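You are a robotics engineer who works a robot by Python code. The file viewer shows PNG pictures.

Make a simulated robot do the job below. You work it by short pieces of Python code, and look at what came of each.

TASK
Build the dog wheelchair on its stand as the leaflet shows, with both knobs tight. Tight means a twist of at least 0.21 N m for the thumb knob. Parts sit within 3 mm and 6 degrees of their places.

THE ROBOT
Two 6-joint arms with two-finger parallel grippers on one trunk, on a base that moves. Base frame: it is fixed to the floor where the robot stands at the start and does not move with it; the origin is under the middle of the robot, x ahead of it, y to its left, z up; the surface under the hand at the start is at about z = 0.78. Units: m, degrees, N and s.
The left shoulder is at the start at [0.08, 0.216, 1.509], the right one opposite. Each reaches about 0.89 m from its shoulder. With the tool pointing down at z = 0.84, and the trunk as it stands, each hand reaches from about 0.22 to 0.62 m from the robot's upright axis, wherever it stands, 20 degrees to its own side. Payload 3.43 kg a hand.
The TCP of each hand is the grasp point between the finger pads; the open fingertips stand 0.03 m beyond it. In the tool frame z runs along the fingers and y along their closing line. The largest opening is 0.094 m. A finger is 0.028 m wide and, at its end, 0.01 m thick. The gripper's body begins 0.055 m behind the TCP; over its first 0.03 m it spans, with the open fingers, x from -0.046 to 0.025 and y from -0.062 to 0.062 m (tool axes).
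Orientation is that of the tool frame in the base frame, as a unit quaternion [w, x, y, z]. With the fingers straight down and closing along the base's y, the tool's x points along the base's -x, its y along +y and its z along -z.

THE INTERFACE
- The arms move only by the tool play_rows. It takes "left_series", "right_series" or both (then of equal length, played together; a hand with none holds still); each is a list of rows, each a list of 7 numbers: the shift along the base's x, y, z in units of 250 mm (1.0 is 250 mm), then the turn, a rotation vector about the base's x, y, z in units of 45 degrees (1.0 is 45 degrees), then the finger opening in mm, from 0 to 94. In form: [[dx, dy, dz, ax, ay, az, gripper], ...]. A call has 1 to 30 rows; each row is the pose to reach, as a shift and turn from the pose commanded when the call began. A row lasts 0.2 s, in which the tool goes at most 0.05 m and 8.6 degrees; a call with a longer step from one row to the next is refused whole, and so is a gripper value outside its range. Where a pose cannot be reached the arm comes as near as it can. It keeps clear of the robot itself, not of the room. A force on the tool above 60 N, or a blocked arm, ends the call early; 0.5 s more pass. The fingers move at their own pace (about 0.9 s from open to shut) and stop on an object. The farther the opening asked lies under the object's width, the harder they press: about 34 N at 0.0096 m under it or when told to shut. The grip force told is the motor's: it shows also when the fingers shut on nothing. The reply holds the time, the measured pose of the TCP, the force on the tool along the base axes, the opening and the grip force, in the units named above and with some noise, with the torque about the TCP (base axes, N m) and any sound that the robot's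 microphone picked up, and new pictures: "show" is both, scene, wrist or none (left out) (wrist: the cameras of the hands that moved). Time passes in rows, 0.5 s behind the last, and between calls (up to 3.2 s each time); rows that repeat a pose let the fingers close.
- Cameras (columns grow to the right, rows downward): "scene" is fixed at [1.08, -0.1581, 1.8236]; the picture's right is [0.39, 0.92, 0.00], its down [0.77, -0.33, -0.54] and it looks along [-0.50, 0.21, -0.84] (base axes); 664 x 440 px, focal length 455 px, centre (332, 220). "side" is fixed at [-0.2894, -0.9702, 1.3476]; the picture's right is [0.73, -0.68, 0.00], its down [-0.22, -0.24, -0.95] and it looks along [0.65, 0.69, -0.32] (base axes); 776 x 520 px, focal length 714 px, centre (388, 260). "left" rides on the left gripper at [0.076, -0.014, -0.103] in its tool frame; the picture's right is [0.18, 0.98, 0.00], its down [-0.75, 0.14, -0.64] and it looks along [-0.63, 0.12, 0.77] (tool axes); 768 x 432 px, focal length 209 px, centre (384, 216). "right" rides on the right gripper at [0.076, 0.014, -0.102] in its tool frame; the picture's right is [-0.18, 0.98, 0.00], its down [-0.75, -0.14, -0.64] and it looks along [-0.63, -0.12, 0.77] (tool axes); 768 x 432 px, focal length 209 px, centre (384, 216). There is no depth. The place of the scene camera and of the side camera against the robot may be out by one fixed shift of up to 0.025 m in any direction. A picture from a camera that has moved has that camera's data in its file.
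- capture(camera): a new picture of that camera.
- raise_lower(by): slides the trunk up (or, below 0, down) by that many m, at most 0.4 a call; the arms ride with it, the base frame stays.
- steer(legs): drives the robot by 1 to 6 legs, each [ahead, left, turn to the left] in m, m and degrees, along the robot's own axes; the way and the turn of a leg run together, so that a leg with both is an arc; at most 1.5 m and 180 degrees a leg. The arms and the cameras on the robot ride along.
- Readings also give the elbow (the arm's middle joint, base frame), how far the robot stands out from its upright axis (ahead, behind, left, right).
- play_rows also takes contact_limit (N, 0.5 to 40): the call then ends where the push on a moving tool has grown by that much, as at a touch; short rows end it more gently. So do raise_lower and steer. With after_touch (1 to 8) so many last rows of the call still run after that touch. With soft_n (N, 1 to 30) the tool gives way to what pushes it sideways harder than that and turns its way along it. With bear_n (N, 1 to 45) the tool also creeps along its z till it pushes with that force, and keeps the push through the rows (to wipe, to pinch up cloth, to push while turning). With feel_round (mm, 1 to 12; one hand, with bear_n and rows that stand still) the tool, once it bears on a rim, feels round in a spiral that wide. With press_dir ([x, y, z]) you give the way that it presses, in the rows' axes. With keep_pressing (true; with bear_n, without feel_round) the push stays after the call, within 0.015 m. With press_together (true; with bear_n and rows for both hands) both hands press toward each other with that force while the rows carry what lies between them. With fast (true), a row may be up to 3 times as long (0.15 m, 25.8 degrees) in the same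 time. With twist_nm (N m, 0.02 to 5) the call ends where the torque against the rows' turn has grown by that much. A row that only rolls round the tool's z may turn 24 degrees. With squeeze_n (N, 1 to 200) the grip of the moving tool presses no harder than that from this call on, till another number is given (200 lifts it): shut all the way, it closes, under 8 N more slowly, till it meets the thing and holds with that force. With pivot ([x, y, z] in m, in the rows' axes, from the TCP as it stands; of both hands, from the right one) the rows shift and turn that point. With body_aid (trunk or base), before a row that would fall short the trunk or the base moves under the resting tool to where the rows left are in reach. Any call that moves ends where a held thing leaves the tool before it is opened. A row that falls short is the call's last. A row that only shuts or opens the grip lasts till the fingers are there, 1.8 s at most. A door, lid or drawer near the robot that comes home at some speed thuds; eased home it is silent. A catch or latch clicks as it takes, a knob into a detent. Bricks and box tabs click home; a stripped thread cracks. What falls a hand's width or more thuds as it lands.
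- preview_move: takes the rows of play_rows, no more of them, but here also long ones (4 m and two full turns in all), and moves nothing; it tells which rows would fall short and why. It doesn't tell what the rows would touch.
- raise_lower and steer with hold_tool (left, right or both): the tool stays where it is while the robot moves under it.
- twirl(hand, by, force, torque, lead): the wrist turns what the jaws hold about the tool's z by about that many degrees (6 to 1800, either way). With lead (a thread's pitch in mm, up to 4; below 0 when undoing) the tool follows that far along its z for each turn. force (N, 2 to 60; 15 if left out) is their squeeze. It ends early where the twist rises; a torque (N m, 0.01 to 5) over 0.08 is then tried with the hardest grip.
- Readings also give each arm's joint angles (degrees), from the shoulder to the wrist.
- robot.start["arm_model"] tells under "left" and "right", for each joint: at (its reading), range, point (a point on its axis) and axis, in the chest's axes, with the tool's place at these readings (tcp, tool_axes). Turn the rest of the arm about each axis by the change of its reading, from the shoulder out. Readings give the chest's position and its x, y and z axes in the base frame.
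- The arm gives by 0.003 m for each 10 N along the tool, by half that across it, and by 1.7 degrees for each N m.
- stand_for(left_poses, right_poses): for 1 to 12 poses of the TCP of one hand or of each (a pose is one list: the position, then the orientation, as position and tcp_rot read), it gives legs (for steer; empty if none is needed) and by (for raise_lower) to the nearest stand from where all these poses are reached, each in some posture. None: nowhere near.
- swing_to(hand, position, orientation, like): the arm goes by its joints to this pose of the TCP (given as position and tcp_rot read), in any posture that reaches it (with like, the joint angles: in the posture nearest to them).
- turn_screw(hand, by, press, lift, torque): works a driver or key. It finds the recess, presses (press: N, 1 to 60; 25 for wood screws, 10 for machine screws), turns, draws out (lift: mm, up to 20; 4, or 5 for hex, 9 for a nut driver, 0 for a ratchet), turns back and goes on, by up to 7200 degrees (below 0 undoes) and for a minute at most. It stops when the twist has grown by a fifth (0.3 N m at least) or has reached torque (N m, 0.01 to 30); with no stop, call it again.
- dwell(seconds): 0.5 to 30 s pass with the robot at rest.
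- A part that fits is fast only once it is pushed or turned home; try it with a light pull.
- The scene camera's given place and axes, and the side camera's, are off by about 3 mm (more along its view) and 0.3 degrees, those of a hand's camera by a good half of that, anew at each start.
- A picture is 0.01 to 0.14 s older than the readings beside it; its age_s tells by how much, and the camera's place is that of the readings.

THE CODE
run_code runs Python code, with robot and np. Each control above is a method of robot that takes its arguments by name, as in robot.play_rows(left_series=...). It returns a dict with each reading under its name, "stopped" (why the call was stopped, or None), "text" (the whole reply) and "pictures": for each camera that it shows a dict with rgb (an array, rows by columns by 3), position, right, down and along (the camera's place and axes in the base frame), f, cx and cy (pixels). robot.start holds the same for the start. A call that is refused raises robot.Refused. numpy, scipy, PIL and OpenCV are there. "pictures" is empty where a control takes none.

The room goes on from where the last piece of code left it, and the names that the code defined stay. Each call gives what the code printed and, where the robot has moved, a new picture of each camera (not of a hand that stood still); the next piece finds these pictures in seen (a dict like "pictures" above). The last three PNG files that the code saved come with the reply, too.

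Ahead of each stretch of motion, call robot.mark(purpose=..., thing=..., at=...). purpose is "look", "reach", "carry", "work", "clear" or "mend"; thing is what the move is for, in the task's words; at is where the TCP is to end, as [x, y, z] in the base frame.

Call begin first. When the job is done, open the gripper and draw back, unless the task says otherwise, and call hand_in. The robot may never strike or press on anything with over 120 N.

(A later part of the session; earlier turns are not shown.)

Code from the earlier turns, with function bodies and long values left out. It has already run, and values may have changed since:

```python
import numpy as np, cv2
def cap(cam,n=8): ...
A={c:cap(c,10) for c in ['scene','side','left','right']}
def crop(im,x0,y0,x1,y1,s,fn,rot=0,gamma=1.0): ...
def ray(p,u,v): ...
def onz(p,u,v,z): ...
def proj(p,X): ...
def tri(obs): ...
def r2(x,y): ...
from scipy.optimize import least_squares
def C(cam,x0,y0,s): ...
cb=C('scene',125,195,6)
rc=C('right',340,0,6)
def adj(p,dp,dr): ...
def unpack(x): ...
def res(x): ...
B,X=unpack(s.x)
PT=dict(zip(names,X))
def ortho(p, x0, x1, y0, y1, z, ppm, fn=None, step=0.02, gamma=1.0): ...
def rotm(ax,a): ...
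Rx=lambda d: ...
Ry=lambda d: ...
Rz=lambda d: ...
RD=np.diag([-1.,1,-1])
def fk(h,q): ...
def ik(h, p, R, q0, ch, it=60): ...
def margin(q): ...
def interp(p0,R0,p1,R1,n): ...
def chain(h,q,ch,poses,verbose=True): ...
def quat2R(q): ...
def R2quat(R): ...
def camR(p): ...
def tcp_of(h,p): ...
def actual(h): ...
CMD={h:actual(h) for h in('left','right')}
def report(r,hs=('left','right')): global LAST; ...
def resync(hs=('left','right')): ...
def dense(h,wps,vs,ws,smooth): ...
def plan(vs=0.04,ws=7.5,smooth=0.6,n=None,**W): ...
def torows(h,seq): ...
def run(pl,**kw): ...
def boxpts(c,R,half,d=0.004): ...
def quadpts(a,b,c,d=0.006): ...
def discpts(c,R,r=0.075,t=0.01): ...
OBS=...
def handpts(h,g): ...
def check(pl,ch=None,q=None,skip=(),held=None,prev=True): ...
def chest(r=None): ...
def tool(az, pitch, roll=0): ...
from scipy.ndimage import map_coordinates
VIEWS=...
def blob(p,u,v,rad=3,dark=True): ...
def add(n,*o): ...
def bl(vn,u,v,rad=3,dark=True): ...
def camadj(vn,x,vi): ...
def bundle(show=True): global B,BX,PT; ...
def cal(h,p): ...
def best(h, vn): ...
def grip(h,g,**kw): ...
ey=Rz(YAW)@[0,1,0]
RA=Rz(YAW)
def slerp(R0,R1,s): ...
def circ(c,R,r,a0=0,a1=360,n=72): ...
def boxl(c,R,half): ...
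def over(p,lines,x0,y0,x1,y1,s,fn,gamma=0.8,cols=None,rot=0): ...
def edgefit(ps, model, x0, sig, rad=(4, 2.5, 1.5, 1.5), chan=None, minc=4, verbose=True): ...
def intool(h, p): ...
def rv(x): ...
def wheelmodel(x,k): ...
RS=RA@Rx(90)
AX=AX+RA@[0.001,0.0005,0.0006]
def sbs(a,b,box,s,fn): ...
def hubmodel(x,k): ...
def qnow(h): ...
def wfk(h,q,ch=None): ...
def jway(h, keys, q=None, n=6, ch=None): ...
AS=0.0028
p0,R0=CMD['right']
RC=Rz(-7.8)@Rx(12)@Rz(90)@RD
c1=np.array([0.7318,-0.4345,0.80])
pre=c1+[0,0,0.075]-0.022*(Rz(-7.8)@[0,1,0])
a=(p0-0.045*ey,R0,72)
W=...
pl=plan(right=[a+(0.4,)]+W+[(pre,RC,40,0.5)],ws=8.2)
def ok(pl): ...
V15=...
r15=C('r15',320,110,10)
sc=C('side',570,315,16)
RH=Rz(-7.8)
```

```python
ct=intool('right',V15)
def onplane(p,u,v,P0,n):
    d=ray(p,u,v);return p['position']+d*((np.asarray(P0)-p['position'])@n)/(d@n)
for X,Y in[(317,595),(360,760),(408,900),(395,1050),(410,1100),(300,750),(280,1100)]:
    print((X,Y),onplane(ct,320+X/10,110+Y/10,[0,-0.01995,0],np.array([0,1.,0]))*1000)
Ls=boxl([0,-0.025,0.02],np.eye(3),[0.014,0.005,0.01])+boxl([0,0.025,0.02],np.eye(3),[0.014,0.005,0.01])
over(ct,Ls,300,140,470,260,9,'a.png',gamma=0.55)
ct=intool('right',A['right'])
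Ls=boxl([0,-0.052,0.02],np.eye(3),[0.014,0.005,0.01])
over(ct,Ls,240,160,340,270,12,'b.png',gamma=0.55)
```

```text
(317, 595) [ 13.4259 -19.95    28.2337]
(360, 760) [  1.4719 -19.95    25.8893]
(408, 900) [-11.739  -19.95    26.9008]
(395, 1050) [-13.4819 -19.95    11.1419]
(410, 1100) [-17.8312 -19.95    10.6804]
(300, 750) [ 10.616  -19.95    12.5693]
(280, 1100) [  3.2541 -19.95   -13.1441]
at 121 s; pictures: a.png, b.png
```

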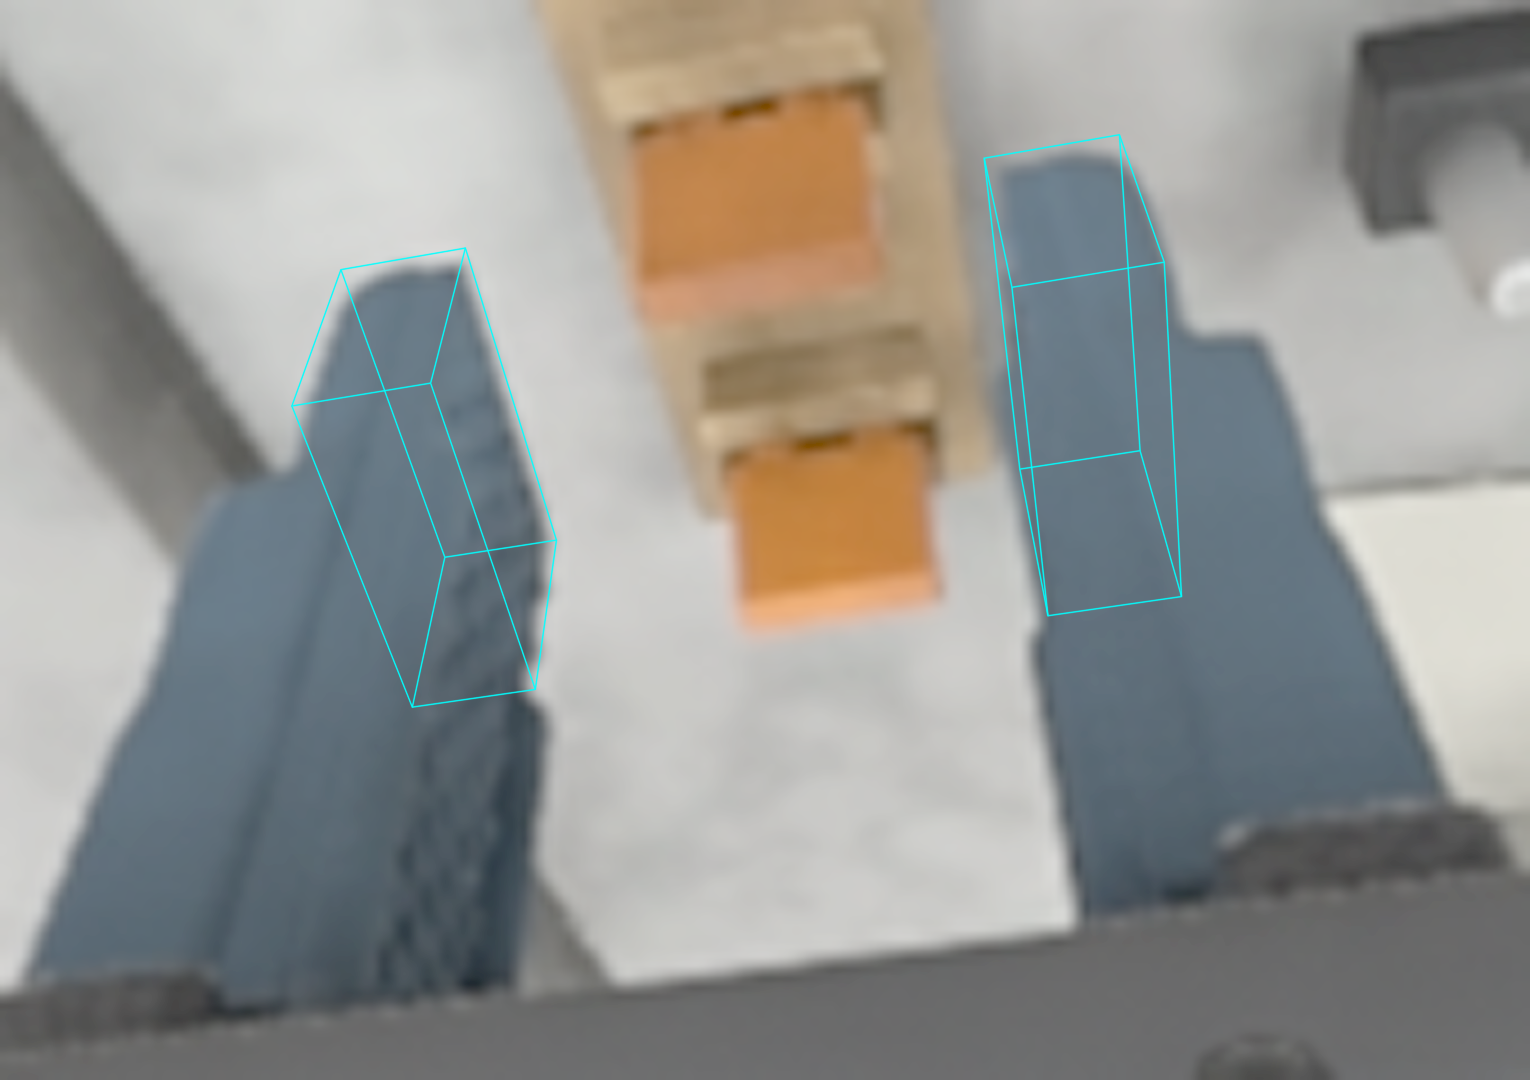

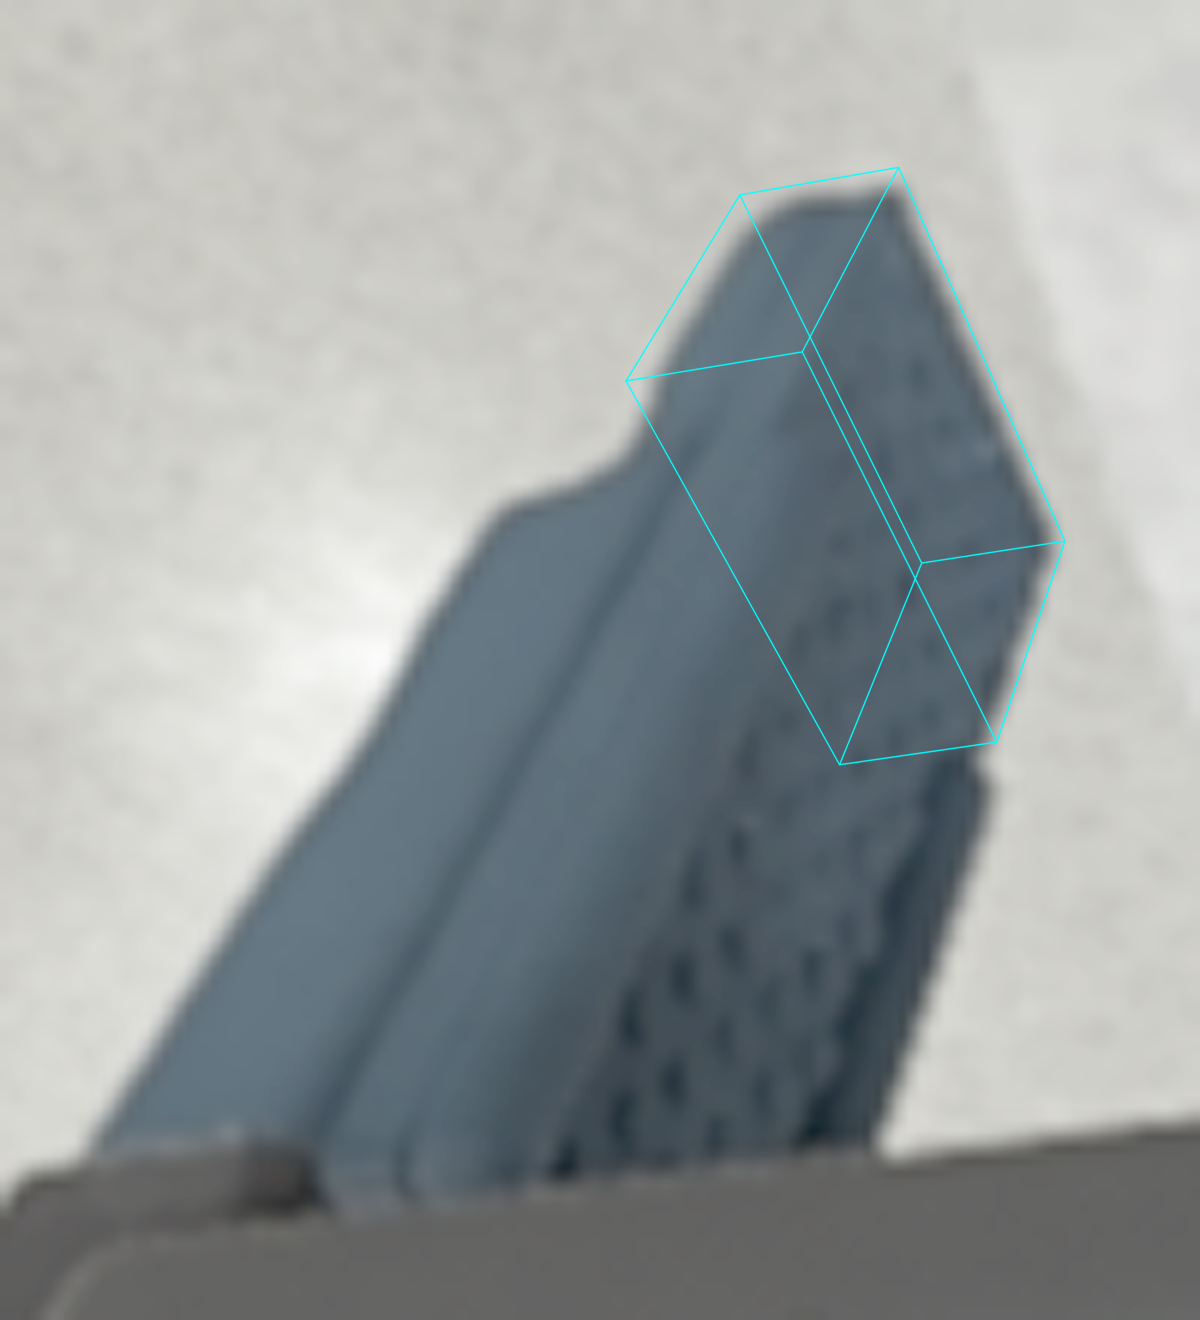

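```python
CMD['right']=(best('right','r15')[0]*0.5+CMD['right'][0]*0.5,CMD['right'][1])
K1=np.array([0.7323,-0.436,0.820]);K2=np.array([0.7381,-0.3884,0.8197])
g1=K1-[0,0,0.019]-RC@[-0.008,0,0.030];print(g1)
robot.mark(purpose='reach',thing='clip',at=g1.tolist())
r=run(plan(right=[(g1+[0,0,0.026],RC,38),(g1,RC,36)],vs=0.012,smooth=0.4),contact_limit=6)
V16=cap('right',4)
if not r['stopped']: r=grip('right',0)
V17=cap('right',4)
sbs(V16,V17,(340,140,440,250),8,'a.png')
```

```text
[ 0.7304 -0.4499  0.8287]
stopped: None | t 123.8 | base [0.1004, -0.1545, 0.1] chest z 1.3783
 right: at [ 0.7302 -0.4492  0.8279] cmd-act mm [ 0.2 -0.7  0.8] deg [ 0.   0.  -0.1] F [-0.5, -0.1, -0.2] T [-0.01, 0.0, 0.0] w 0.0359 gf 0.0 q [ 13  38   0  44  12 -82 -96]
  > right joints allow a turn about the tool's z of: [260.0, -70.0]
stopped: None | t 124.6 | base [0.1004, -0.1545, 0.1] chest z 1.3783
 right: at [ 0.7298 -0.4493  0.8284] cmd-act mm [ 0.6 -0.7  0.3] deg [ 0.1  0.  -0. ] F [0.1, -0.3, 0.0] T [0.02, 0.0, 0.0] w 0.0232 gf 34.2 q [ 13  37   0  44  12 -83 -96]
  > right joints allow a turn about the tool's z of: [260.0, -70.0]
at 125 s; pictures: scene, right, side, a.png
```

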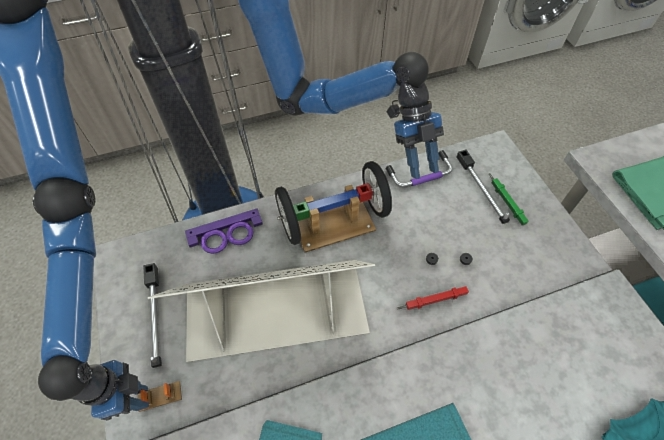

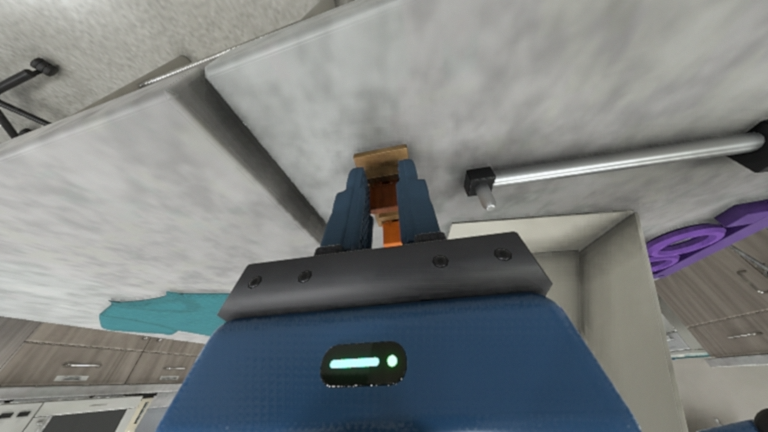

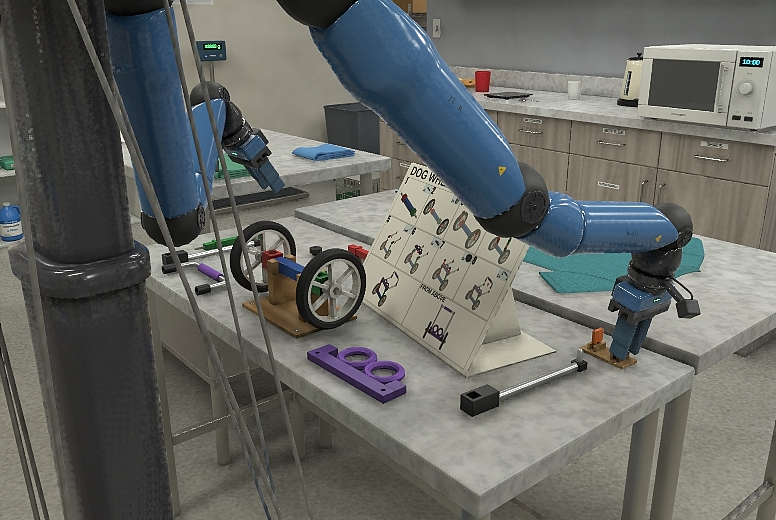

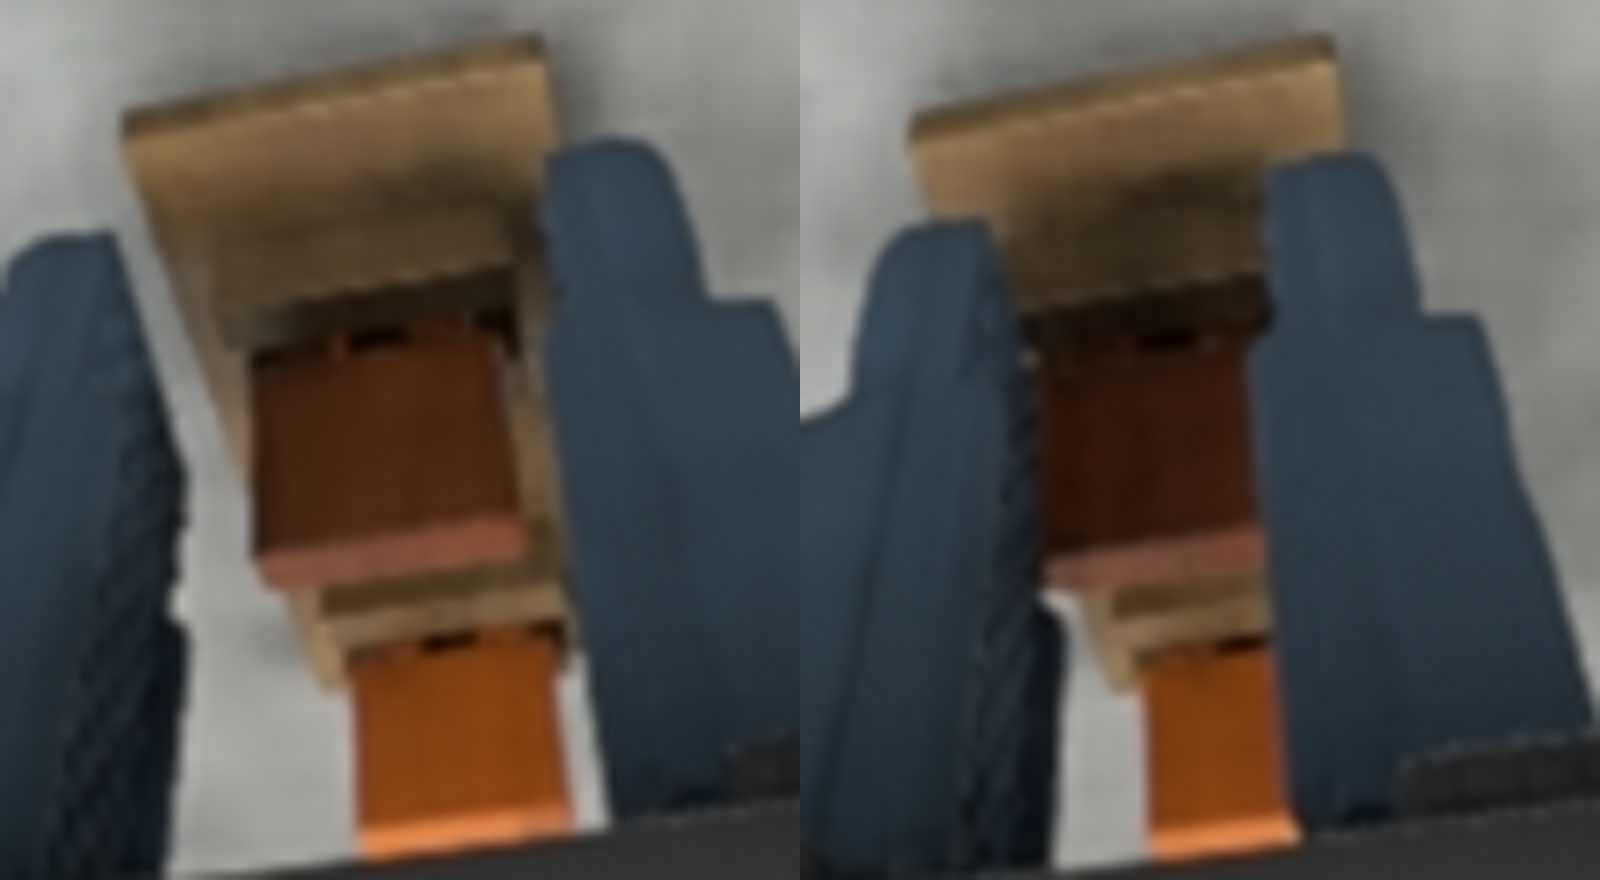

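```python
kt=RC.T@(K1-g1);RK=RC.T@RH  # clip top centre and axes in the tool frame
CLP=boxpts(kt+RK@[0,0,-0.018],RK,np.array([0.012,0.0025,0.018]),0.003)
RCG=RA@Rx(12)@Rz(90)@RD
top=AX+(-0.137+AS-0.003)*ey+[0,0,0.050]
pg=top-RCG@kt;print(pg)
OBS['clips']=np.r_[boxpts(K2-[0,0,0.018],RH,np.array([0.012,0.0025,0.018])),boxpts([0.735,-0.412,0.787],RH,np.array([0.02,0.045,0.007]))]
pl=plan(right=[(g1+[0,0,0.03],RC,0,0.35),((0.66,-0.455,0.885),RC),((0.50,-0.40,0.895),Ry(-8)@RCG),((0.44,-0.22,0.91),Ry(-5)@RCG),(pg-0.03*ey+[0,0,0.004],RCG),(pg,RCG,0,0.3)],vs=0.045)
q=check(pl,held={'right':CLP})
if ok(pl):
    robot.mark(purpose='carry',thing='clip',at=pg.tolist())
    r=run(pl)
    V18=cap('right',6);S18=cap('side',4);C18=cap('scene',4)
    crop(V18,340,130,440,230,12,'a.png',gamma=0.6)
    crop(C18,255,180,315,240,18,'b.png',gamma=0.7)
    crop(S18,300,245,380,325,14,'c.png',gamma=0.7)
```

```text
[ 0.4552 -0.0447  0.9228]
right 19 rows; margin 8 (row 15, joint 4) err 0.0000 end q [ -46    8  106    8 -105  -38] near(mm,row): {('hand', 'clips'): (8, 0), ('hand', 'table'): (24, 0), ('held', 'clips'): (2, 0), ('held', 'table'): (11, 0), ('held', 'railR'): (26, 3), ('held', 'axle'): (10, 18), ('hand', 'axle'): (25, 18), ('hand', 'wheelR'): (6, 18), ('held', 'wheelR'): (7, 18)}
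every row is in reach
every row is in reach
stopped: None | t 128.9 | base [0.1004, -0.1545, 0.1] chest z 1.3783
 right: at [ 0.4556 -0.0445  0.9231] cmd-act mm [-0.4 -0.1 -0.3] deg [ 0.   0.  -0.2] F [0.4, -0.4, 0.0] T [-0.02, 0.01, 0.02] w 0.0232 gf 33.8 q [ -46    8    0  106    8 -105  -38]
  > right joints allow a turn about the tool's z of: [210.0, -130.0]
at 129 s; pictures: scene, right, side, a.png, b.png, c.png
```

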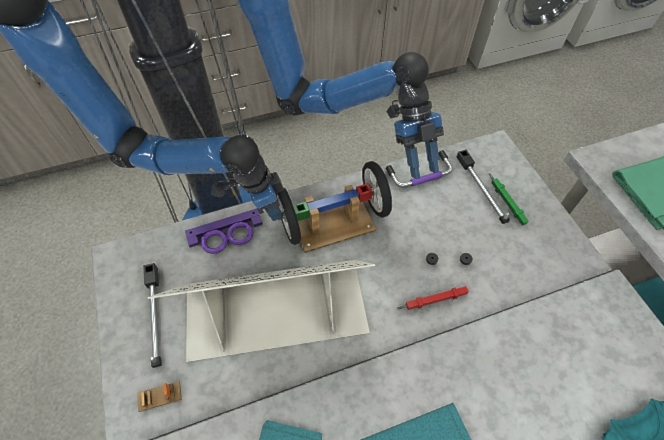

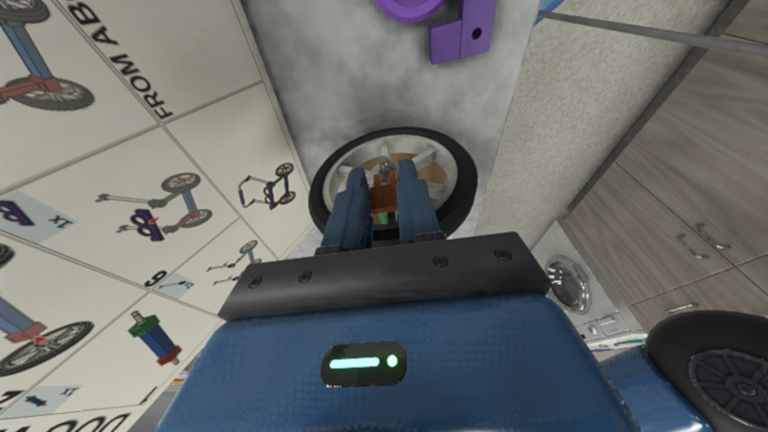

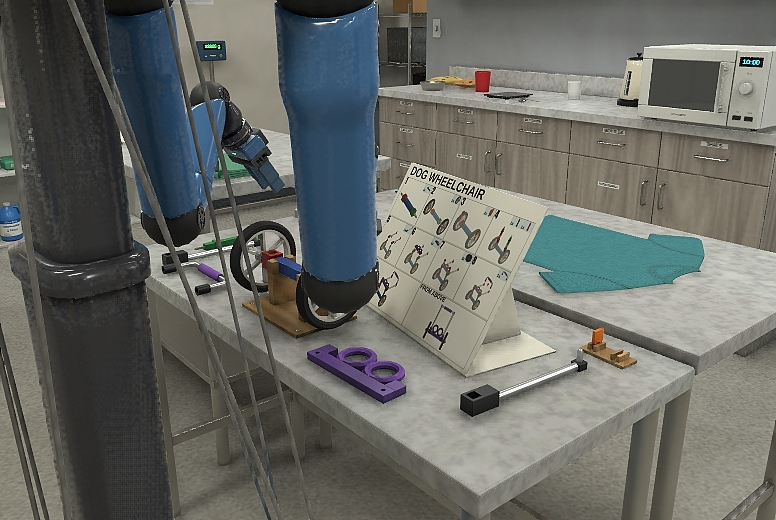

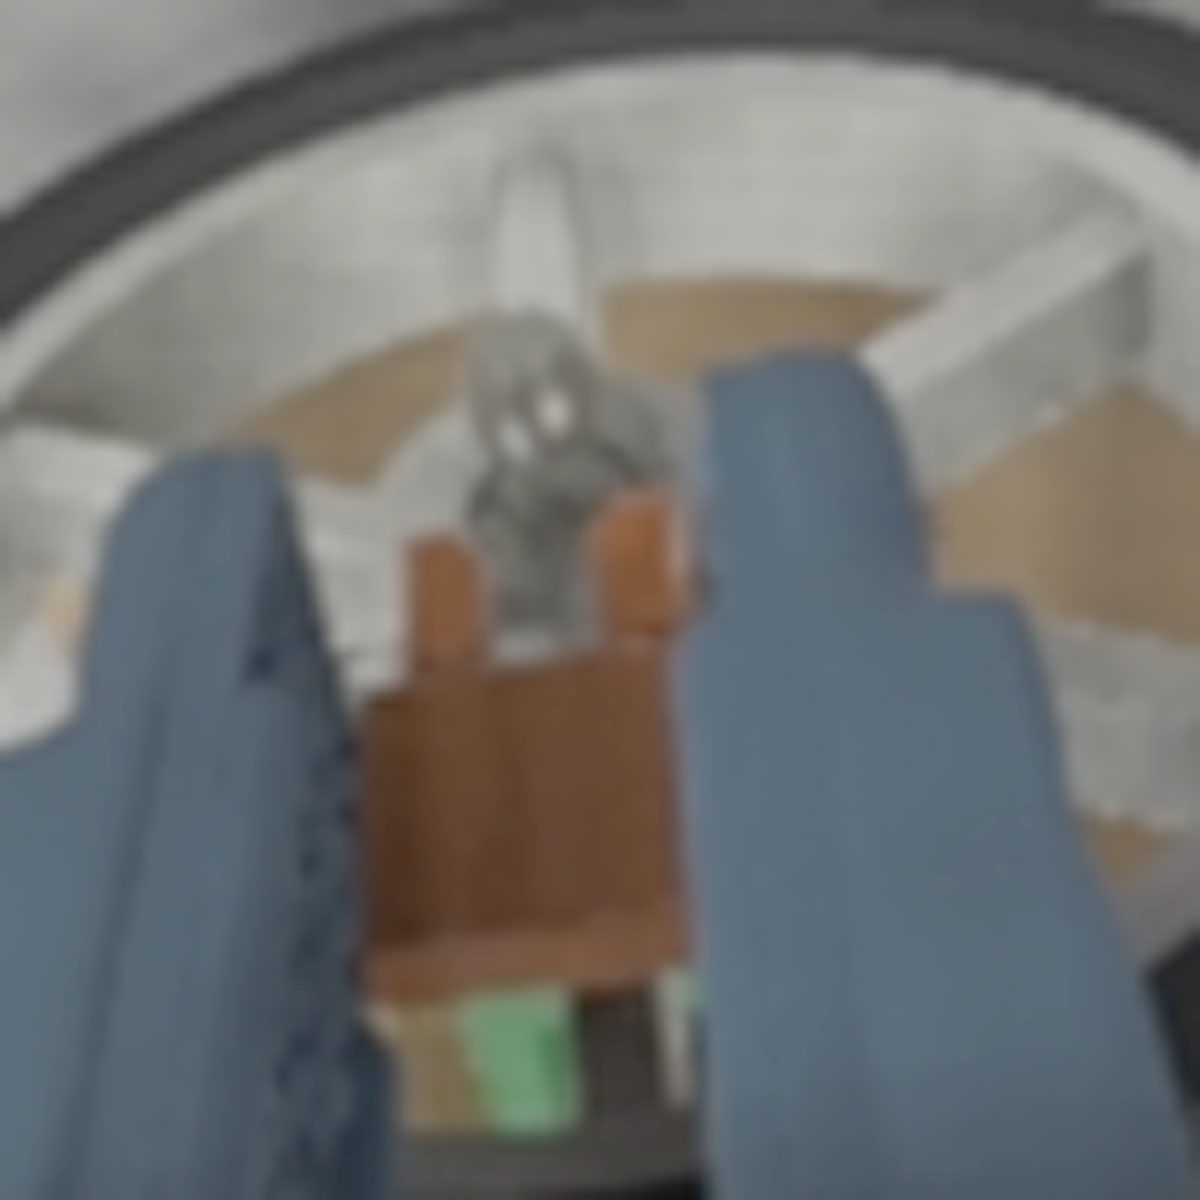

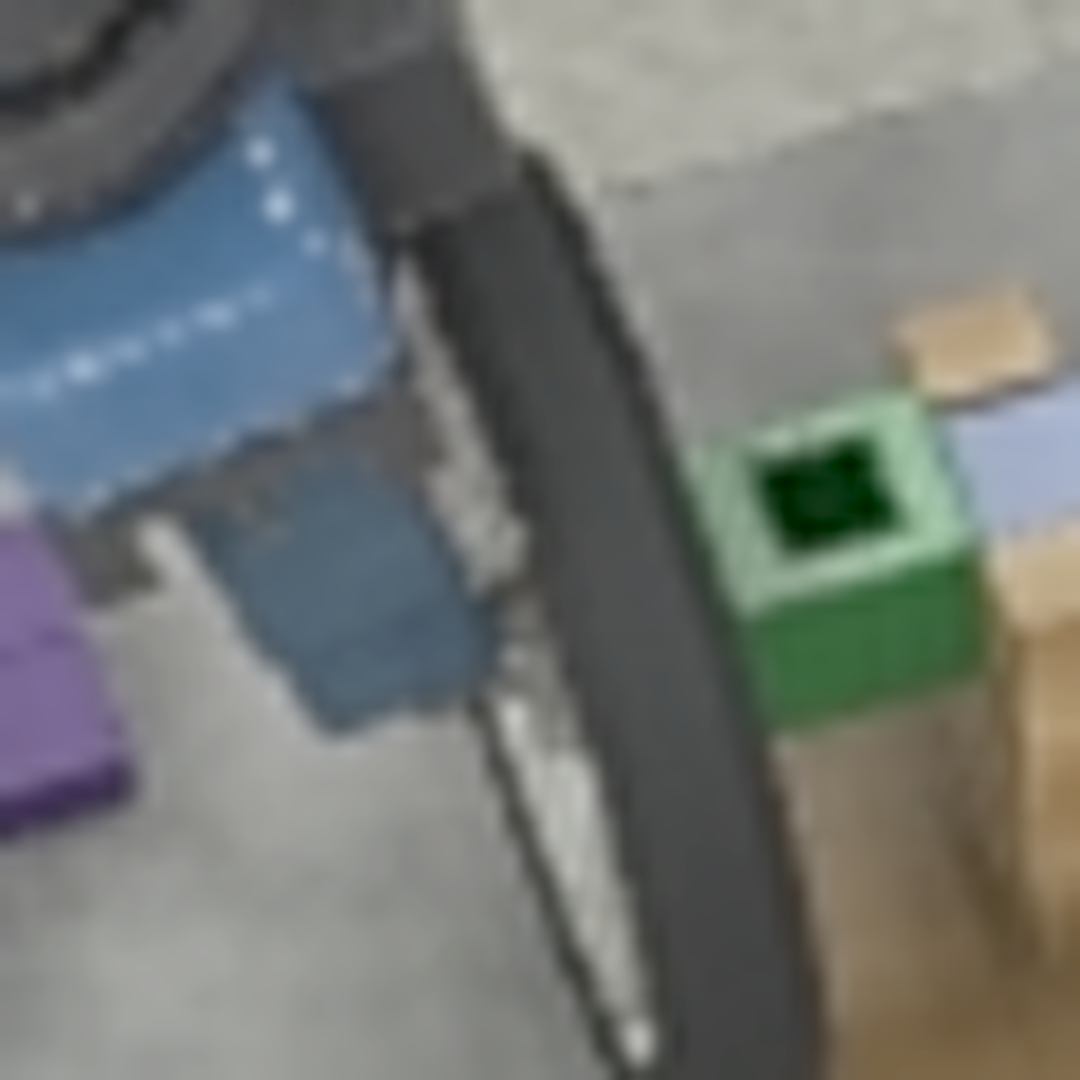

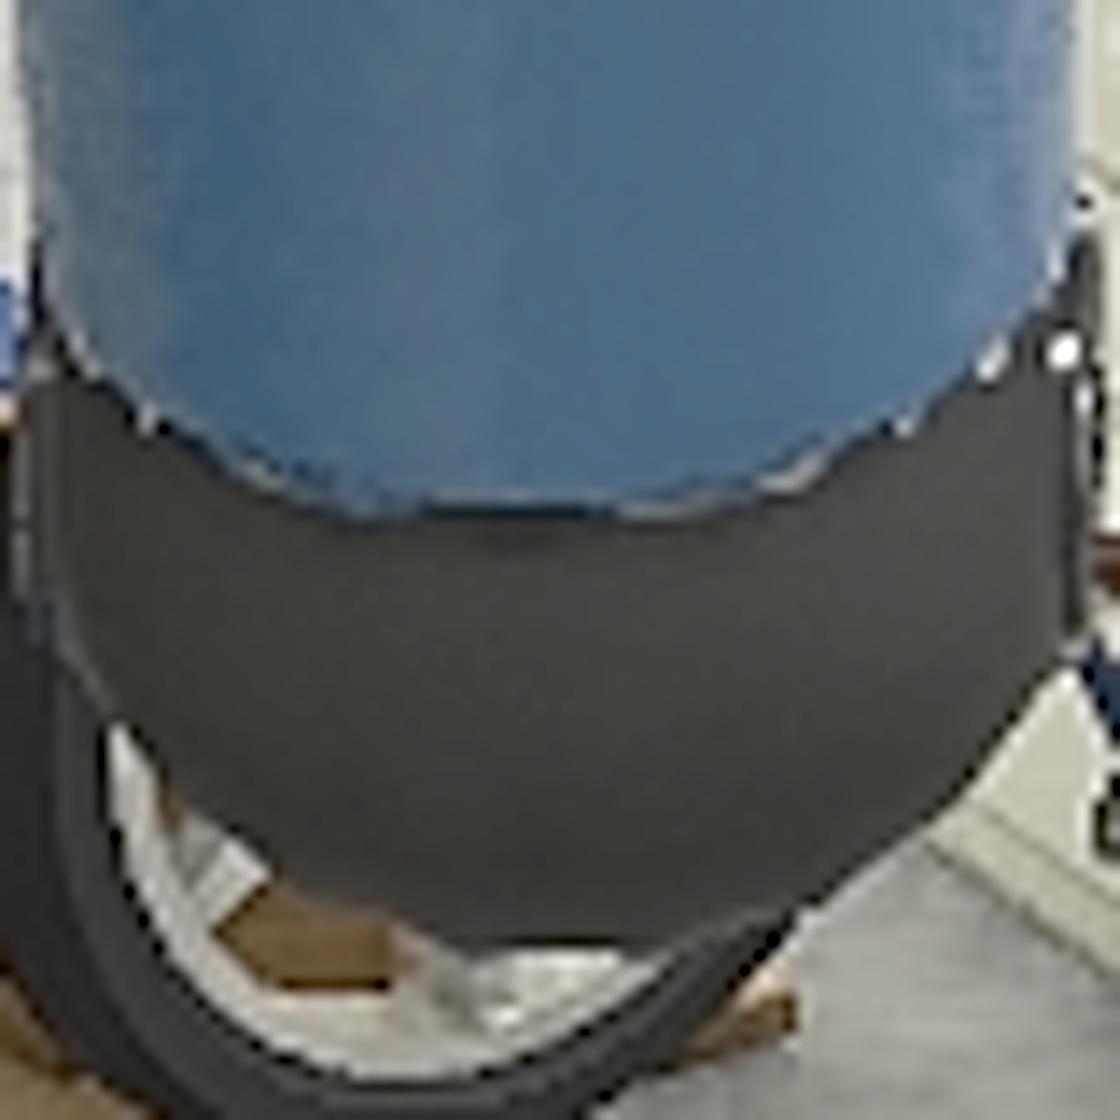

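```python
c18=cal('right',V18);t18,R18=tcp_of('right',V18)
def wm(x,k):
    R=RS@rv([x[3],x[4],0]);c=AX+RA@x[:3]
    return [(circ(c+R[:,2]*-0.0032,R,0.060,190,350,50),0),(circ(c+R[:,2]*-0.0032,R,0.060,-15,35,15),0),(circ(c+R[:,2]*-0.0032,R,0.060,150,195,15),0)]
print(RS[:,2],RS[:,1])
xg=edgefit([c18],wm,[0,-0.128,0,0,0],[.001,.004,.0005,.02,.02]);print(xg*1000)
Ls=[circ(AX+(-y+AS)*ey,RS,0.005) for y in(0.131,0.134,0.140,0.146)]+[circ(AX+(-0.131+AS)*ey,RS,0.0143)]
Lc=boxl(t18+R18@(kt+RK@[0,0,-0.012]),R18@RK,[0.0117,0.0025,0.012])+[np.array([t18+R18@(kt+RK@[s*0.0035,0,-z]) for z in(0.024,0.036)]) for s in(-1,1)]
over(c18,Ls+Lc+[l for l,_ in wm(xg,0)],340,130,440,230,12,'a.png',gamma=0.6,cols=[(0,255,255),(0,255,0),(255,0,0),(0,0,255),(0,255,255)]+[(255,255,0)]*20)
crop(V18,365,148,405,192,28,'b.png',gamma=0.8)
```

```text
[-0.0576 -0.9983  0.    ] [0. 0. 1.]
edges 80 median err px 0.09 inliers 1.00
[   0.4829 -127.0387   -1.9251   -2.6318   19.615 ]
at 129 s; pictures: a.png, b.png
```

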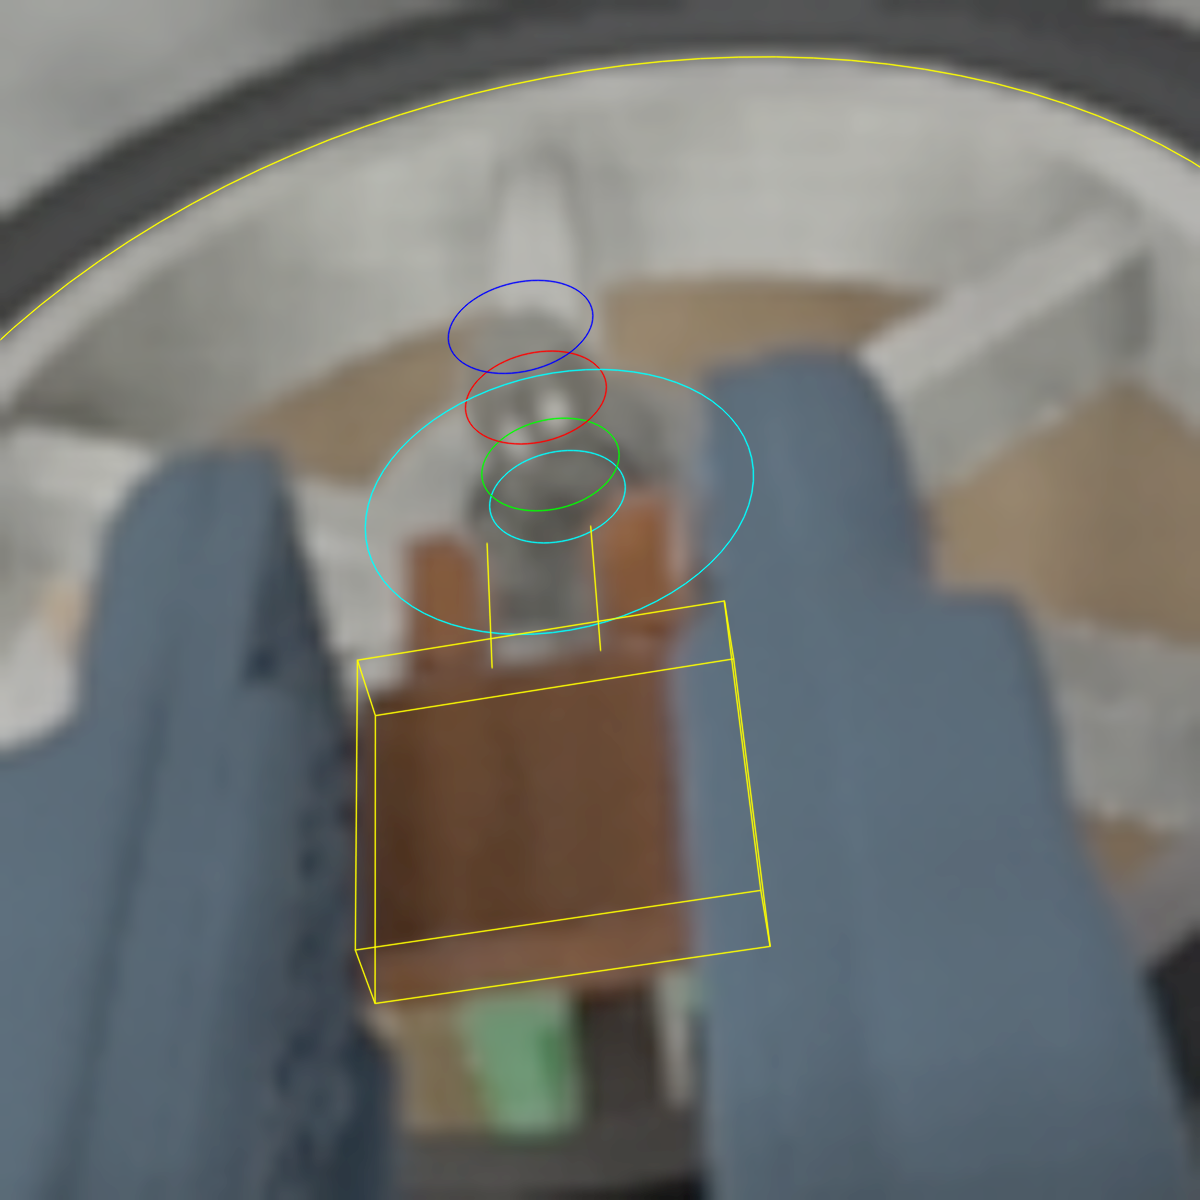

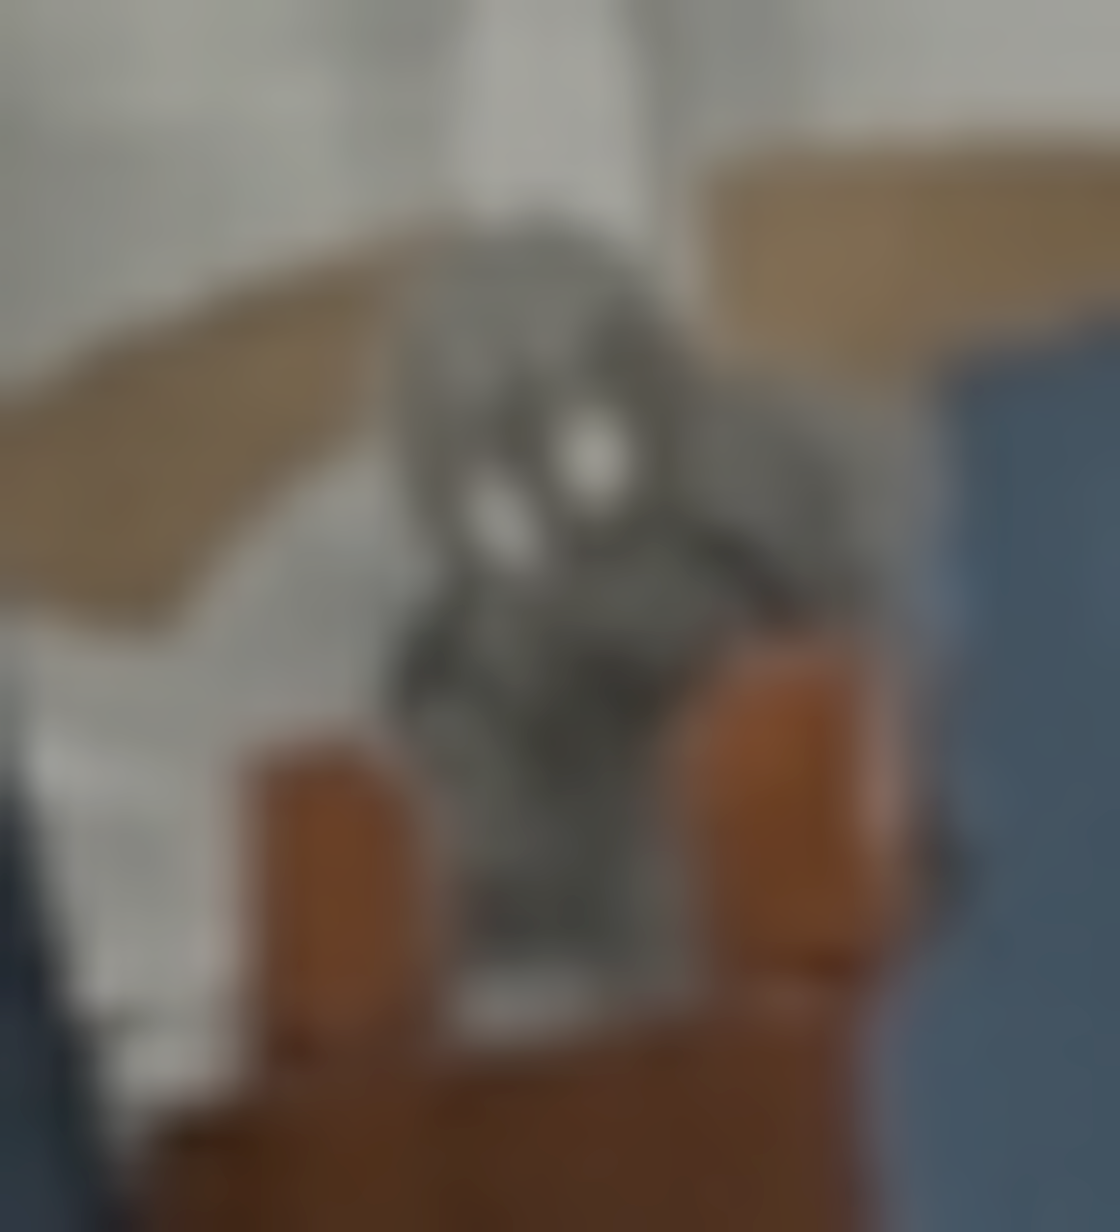

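```python
p0,R0=CMD['right'];c=p0+0.0035*ey
tgt=c-[0,0,0.026]
robot.mark(purpose='work',thing='clip',at=tgt.tolist())
r=run(plan(right=[(c-[0,0,0.005],RCG),(tgt,RCG)],vs=0.0025,smooth=0.3),contact_limit=8)
t,R=actual('right');print('clip top in axle frame',RA.T@(t+R@kt-AX)*1000)
V19=cap('right',6)
crop(V19,340,140,440,240,12,'a.png',gamma=0.6)
```

```text
stopped: None | t 131.5 | base [0.1004, -0.1545, 0.1] chest z 1.3784
 right: at [ 0.4549 -0.0419  0.8975] cmd-act mm [ 0.5  0.8 -0.7] deg [-0.   0.3 -0.1] F [1.0, 2.3, 2.9] T [0.1, -0.06, -0.01] w 0.0232 gf 33.9 q [ -46    8    0  103    8 -101  -38]
  > right joints allow a turn about the tool's z of: [210.0, -130.0]
clip top in axle frame [  -0.4332 -134.4856   24.6964]
at 132 s; pictures: scene, right, side, a.png
```

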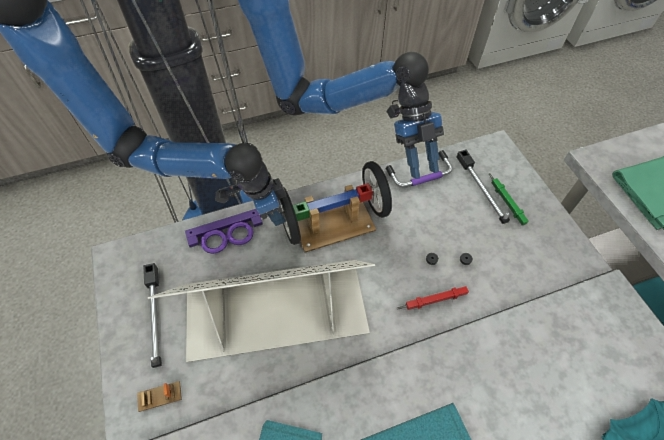

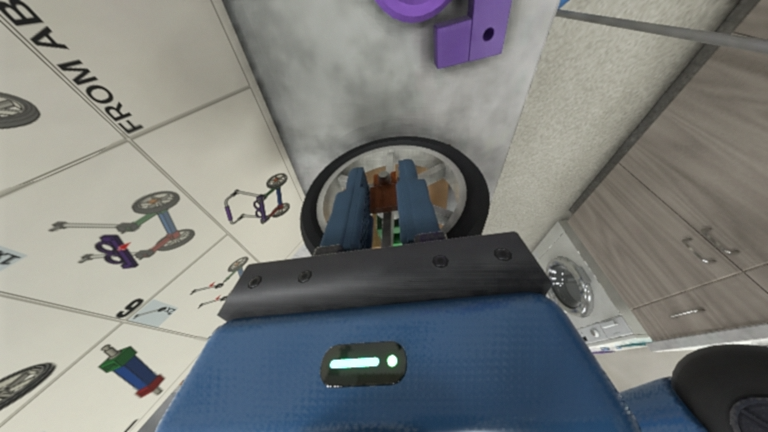

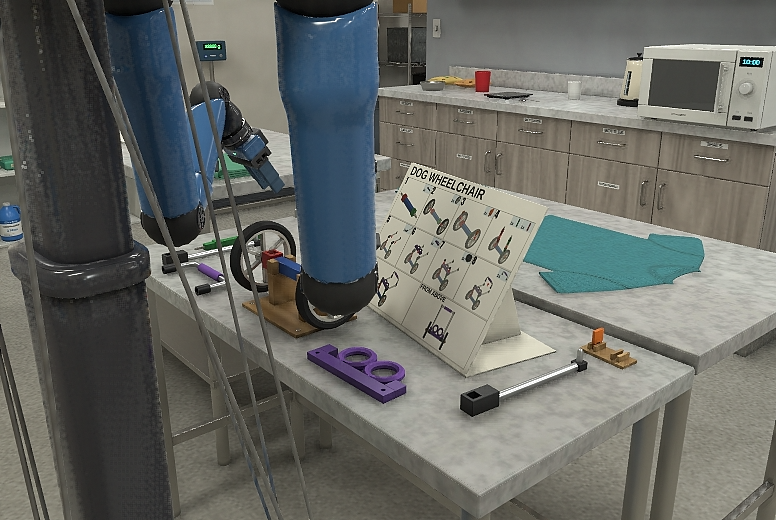

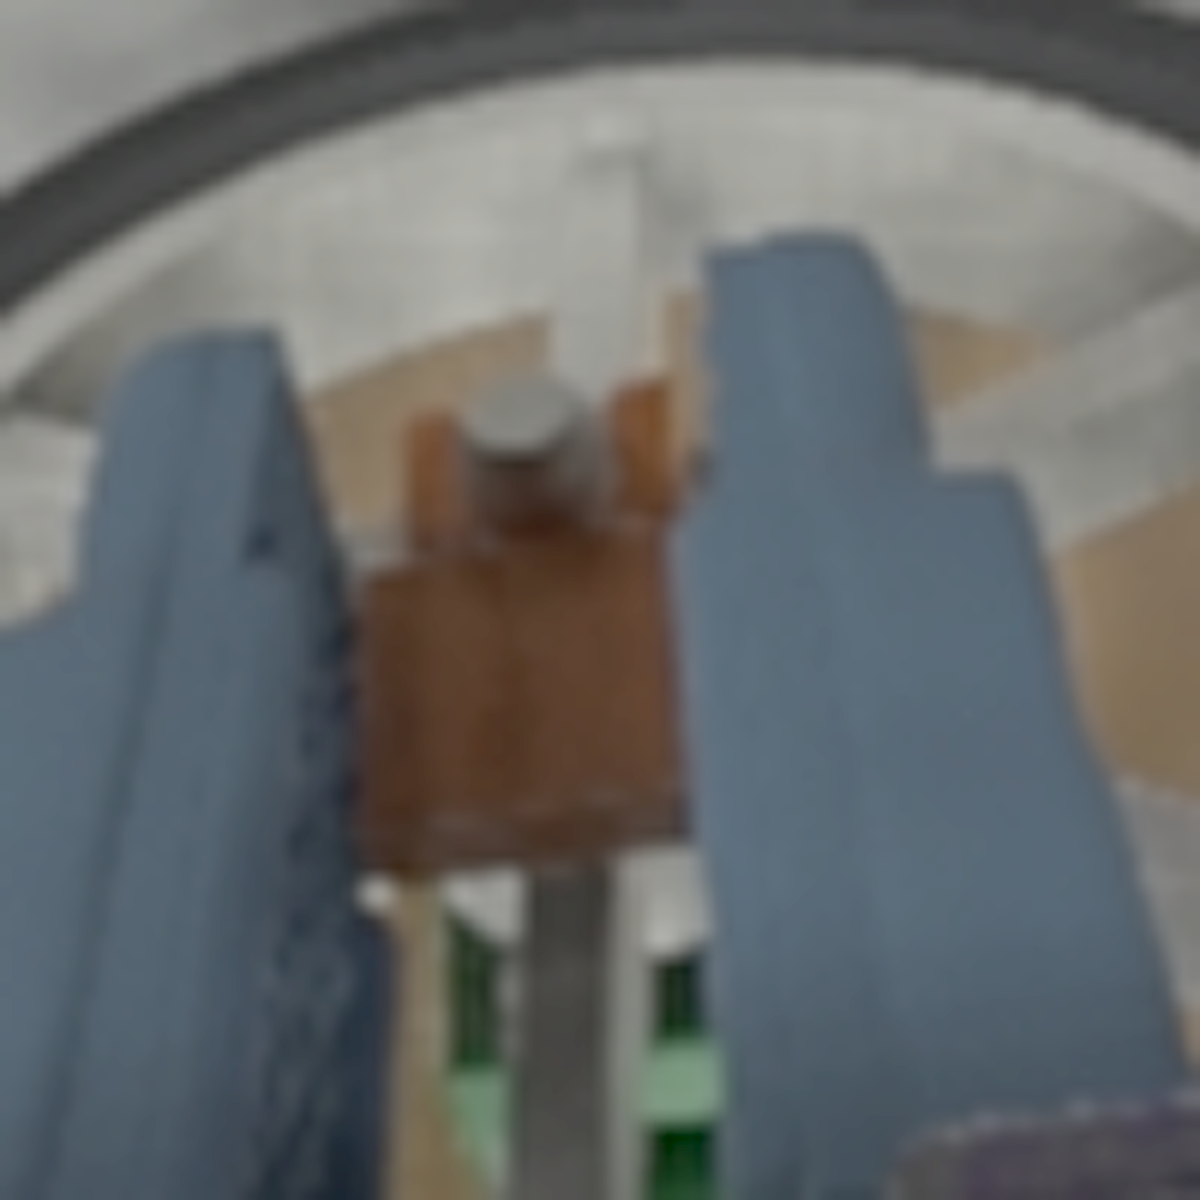

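```python
C19=cap('scene',6);S19=cap('side',6)
def shift(a,b,box):
    x0,y0,x1,y1=box;A_=a['f32'][y0:y1,x0:x1].astype(np.float32);yy,xx=np.mgrid[y0:y1,x0:x1]
    def f(d):
        Bc=np.stack([map_coordinates(b['f32'][...,c],[yy+d[1],xx+d[0]],order=3) for c in range(3)],-1);return (Bc*d[2]-A_).ravel()
    return np.round(least_squares(f,[0.01,0.01,1],loss='soft_l1',f_scale=8,diff_step=None).x[:2],2)
print('red block scene',shift(C18,C19,(358,185,370,198)),'side',shift(S18,S19,(264,250,282,260)),'vs start',shift(A['scene'],C19,(358,185,370,198)))
c19=cal('right',V19);t19,R19=tcp_of('right',V19)
Ls=[circ(AX+(-y+AS)*ey,RS,rr) for y,rr in((0.140,0.005),(0.143,0.005),(0.146,0.0038))]
Lc=boxl(t19+R19@(kt+RK@[0,0,-0.011]),R19@RK,[0.0117,0.0025,0.011])+[np.array([t19+R19@(kt+RK@[s*0.0035,0,-z]) for z in(0.022,0.036)]) for s in(-1,1)]
over(c19,Ls+Lc,360,160,410,220,20,'a.png',gamma=0.6,cols=[(0,255,255),(0,255,0),(255,0,0)]+[(255,255,0)]*20)
```

```text
red block scene [0.   0.02] side [0.02 0.01] vs start [ 0.61 -0.2 ]
at 132 s; pictures: a.png
```

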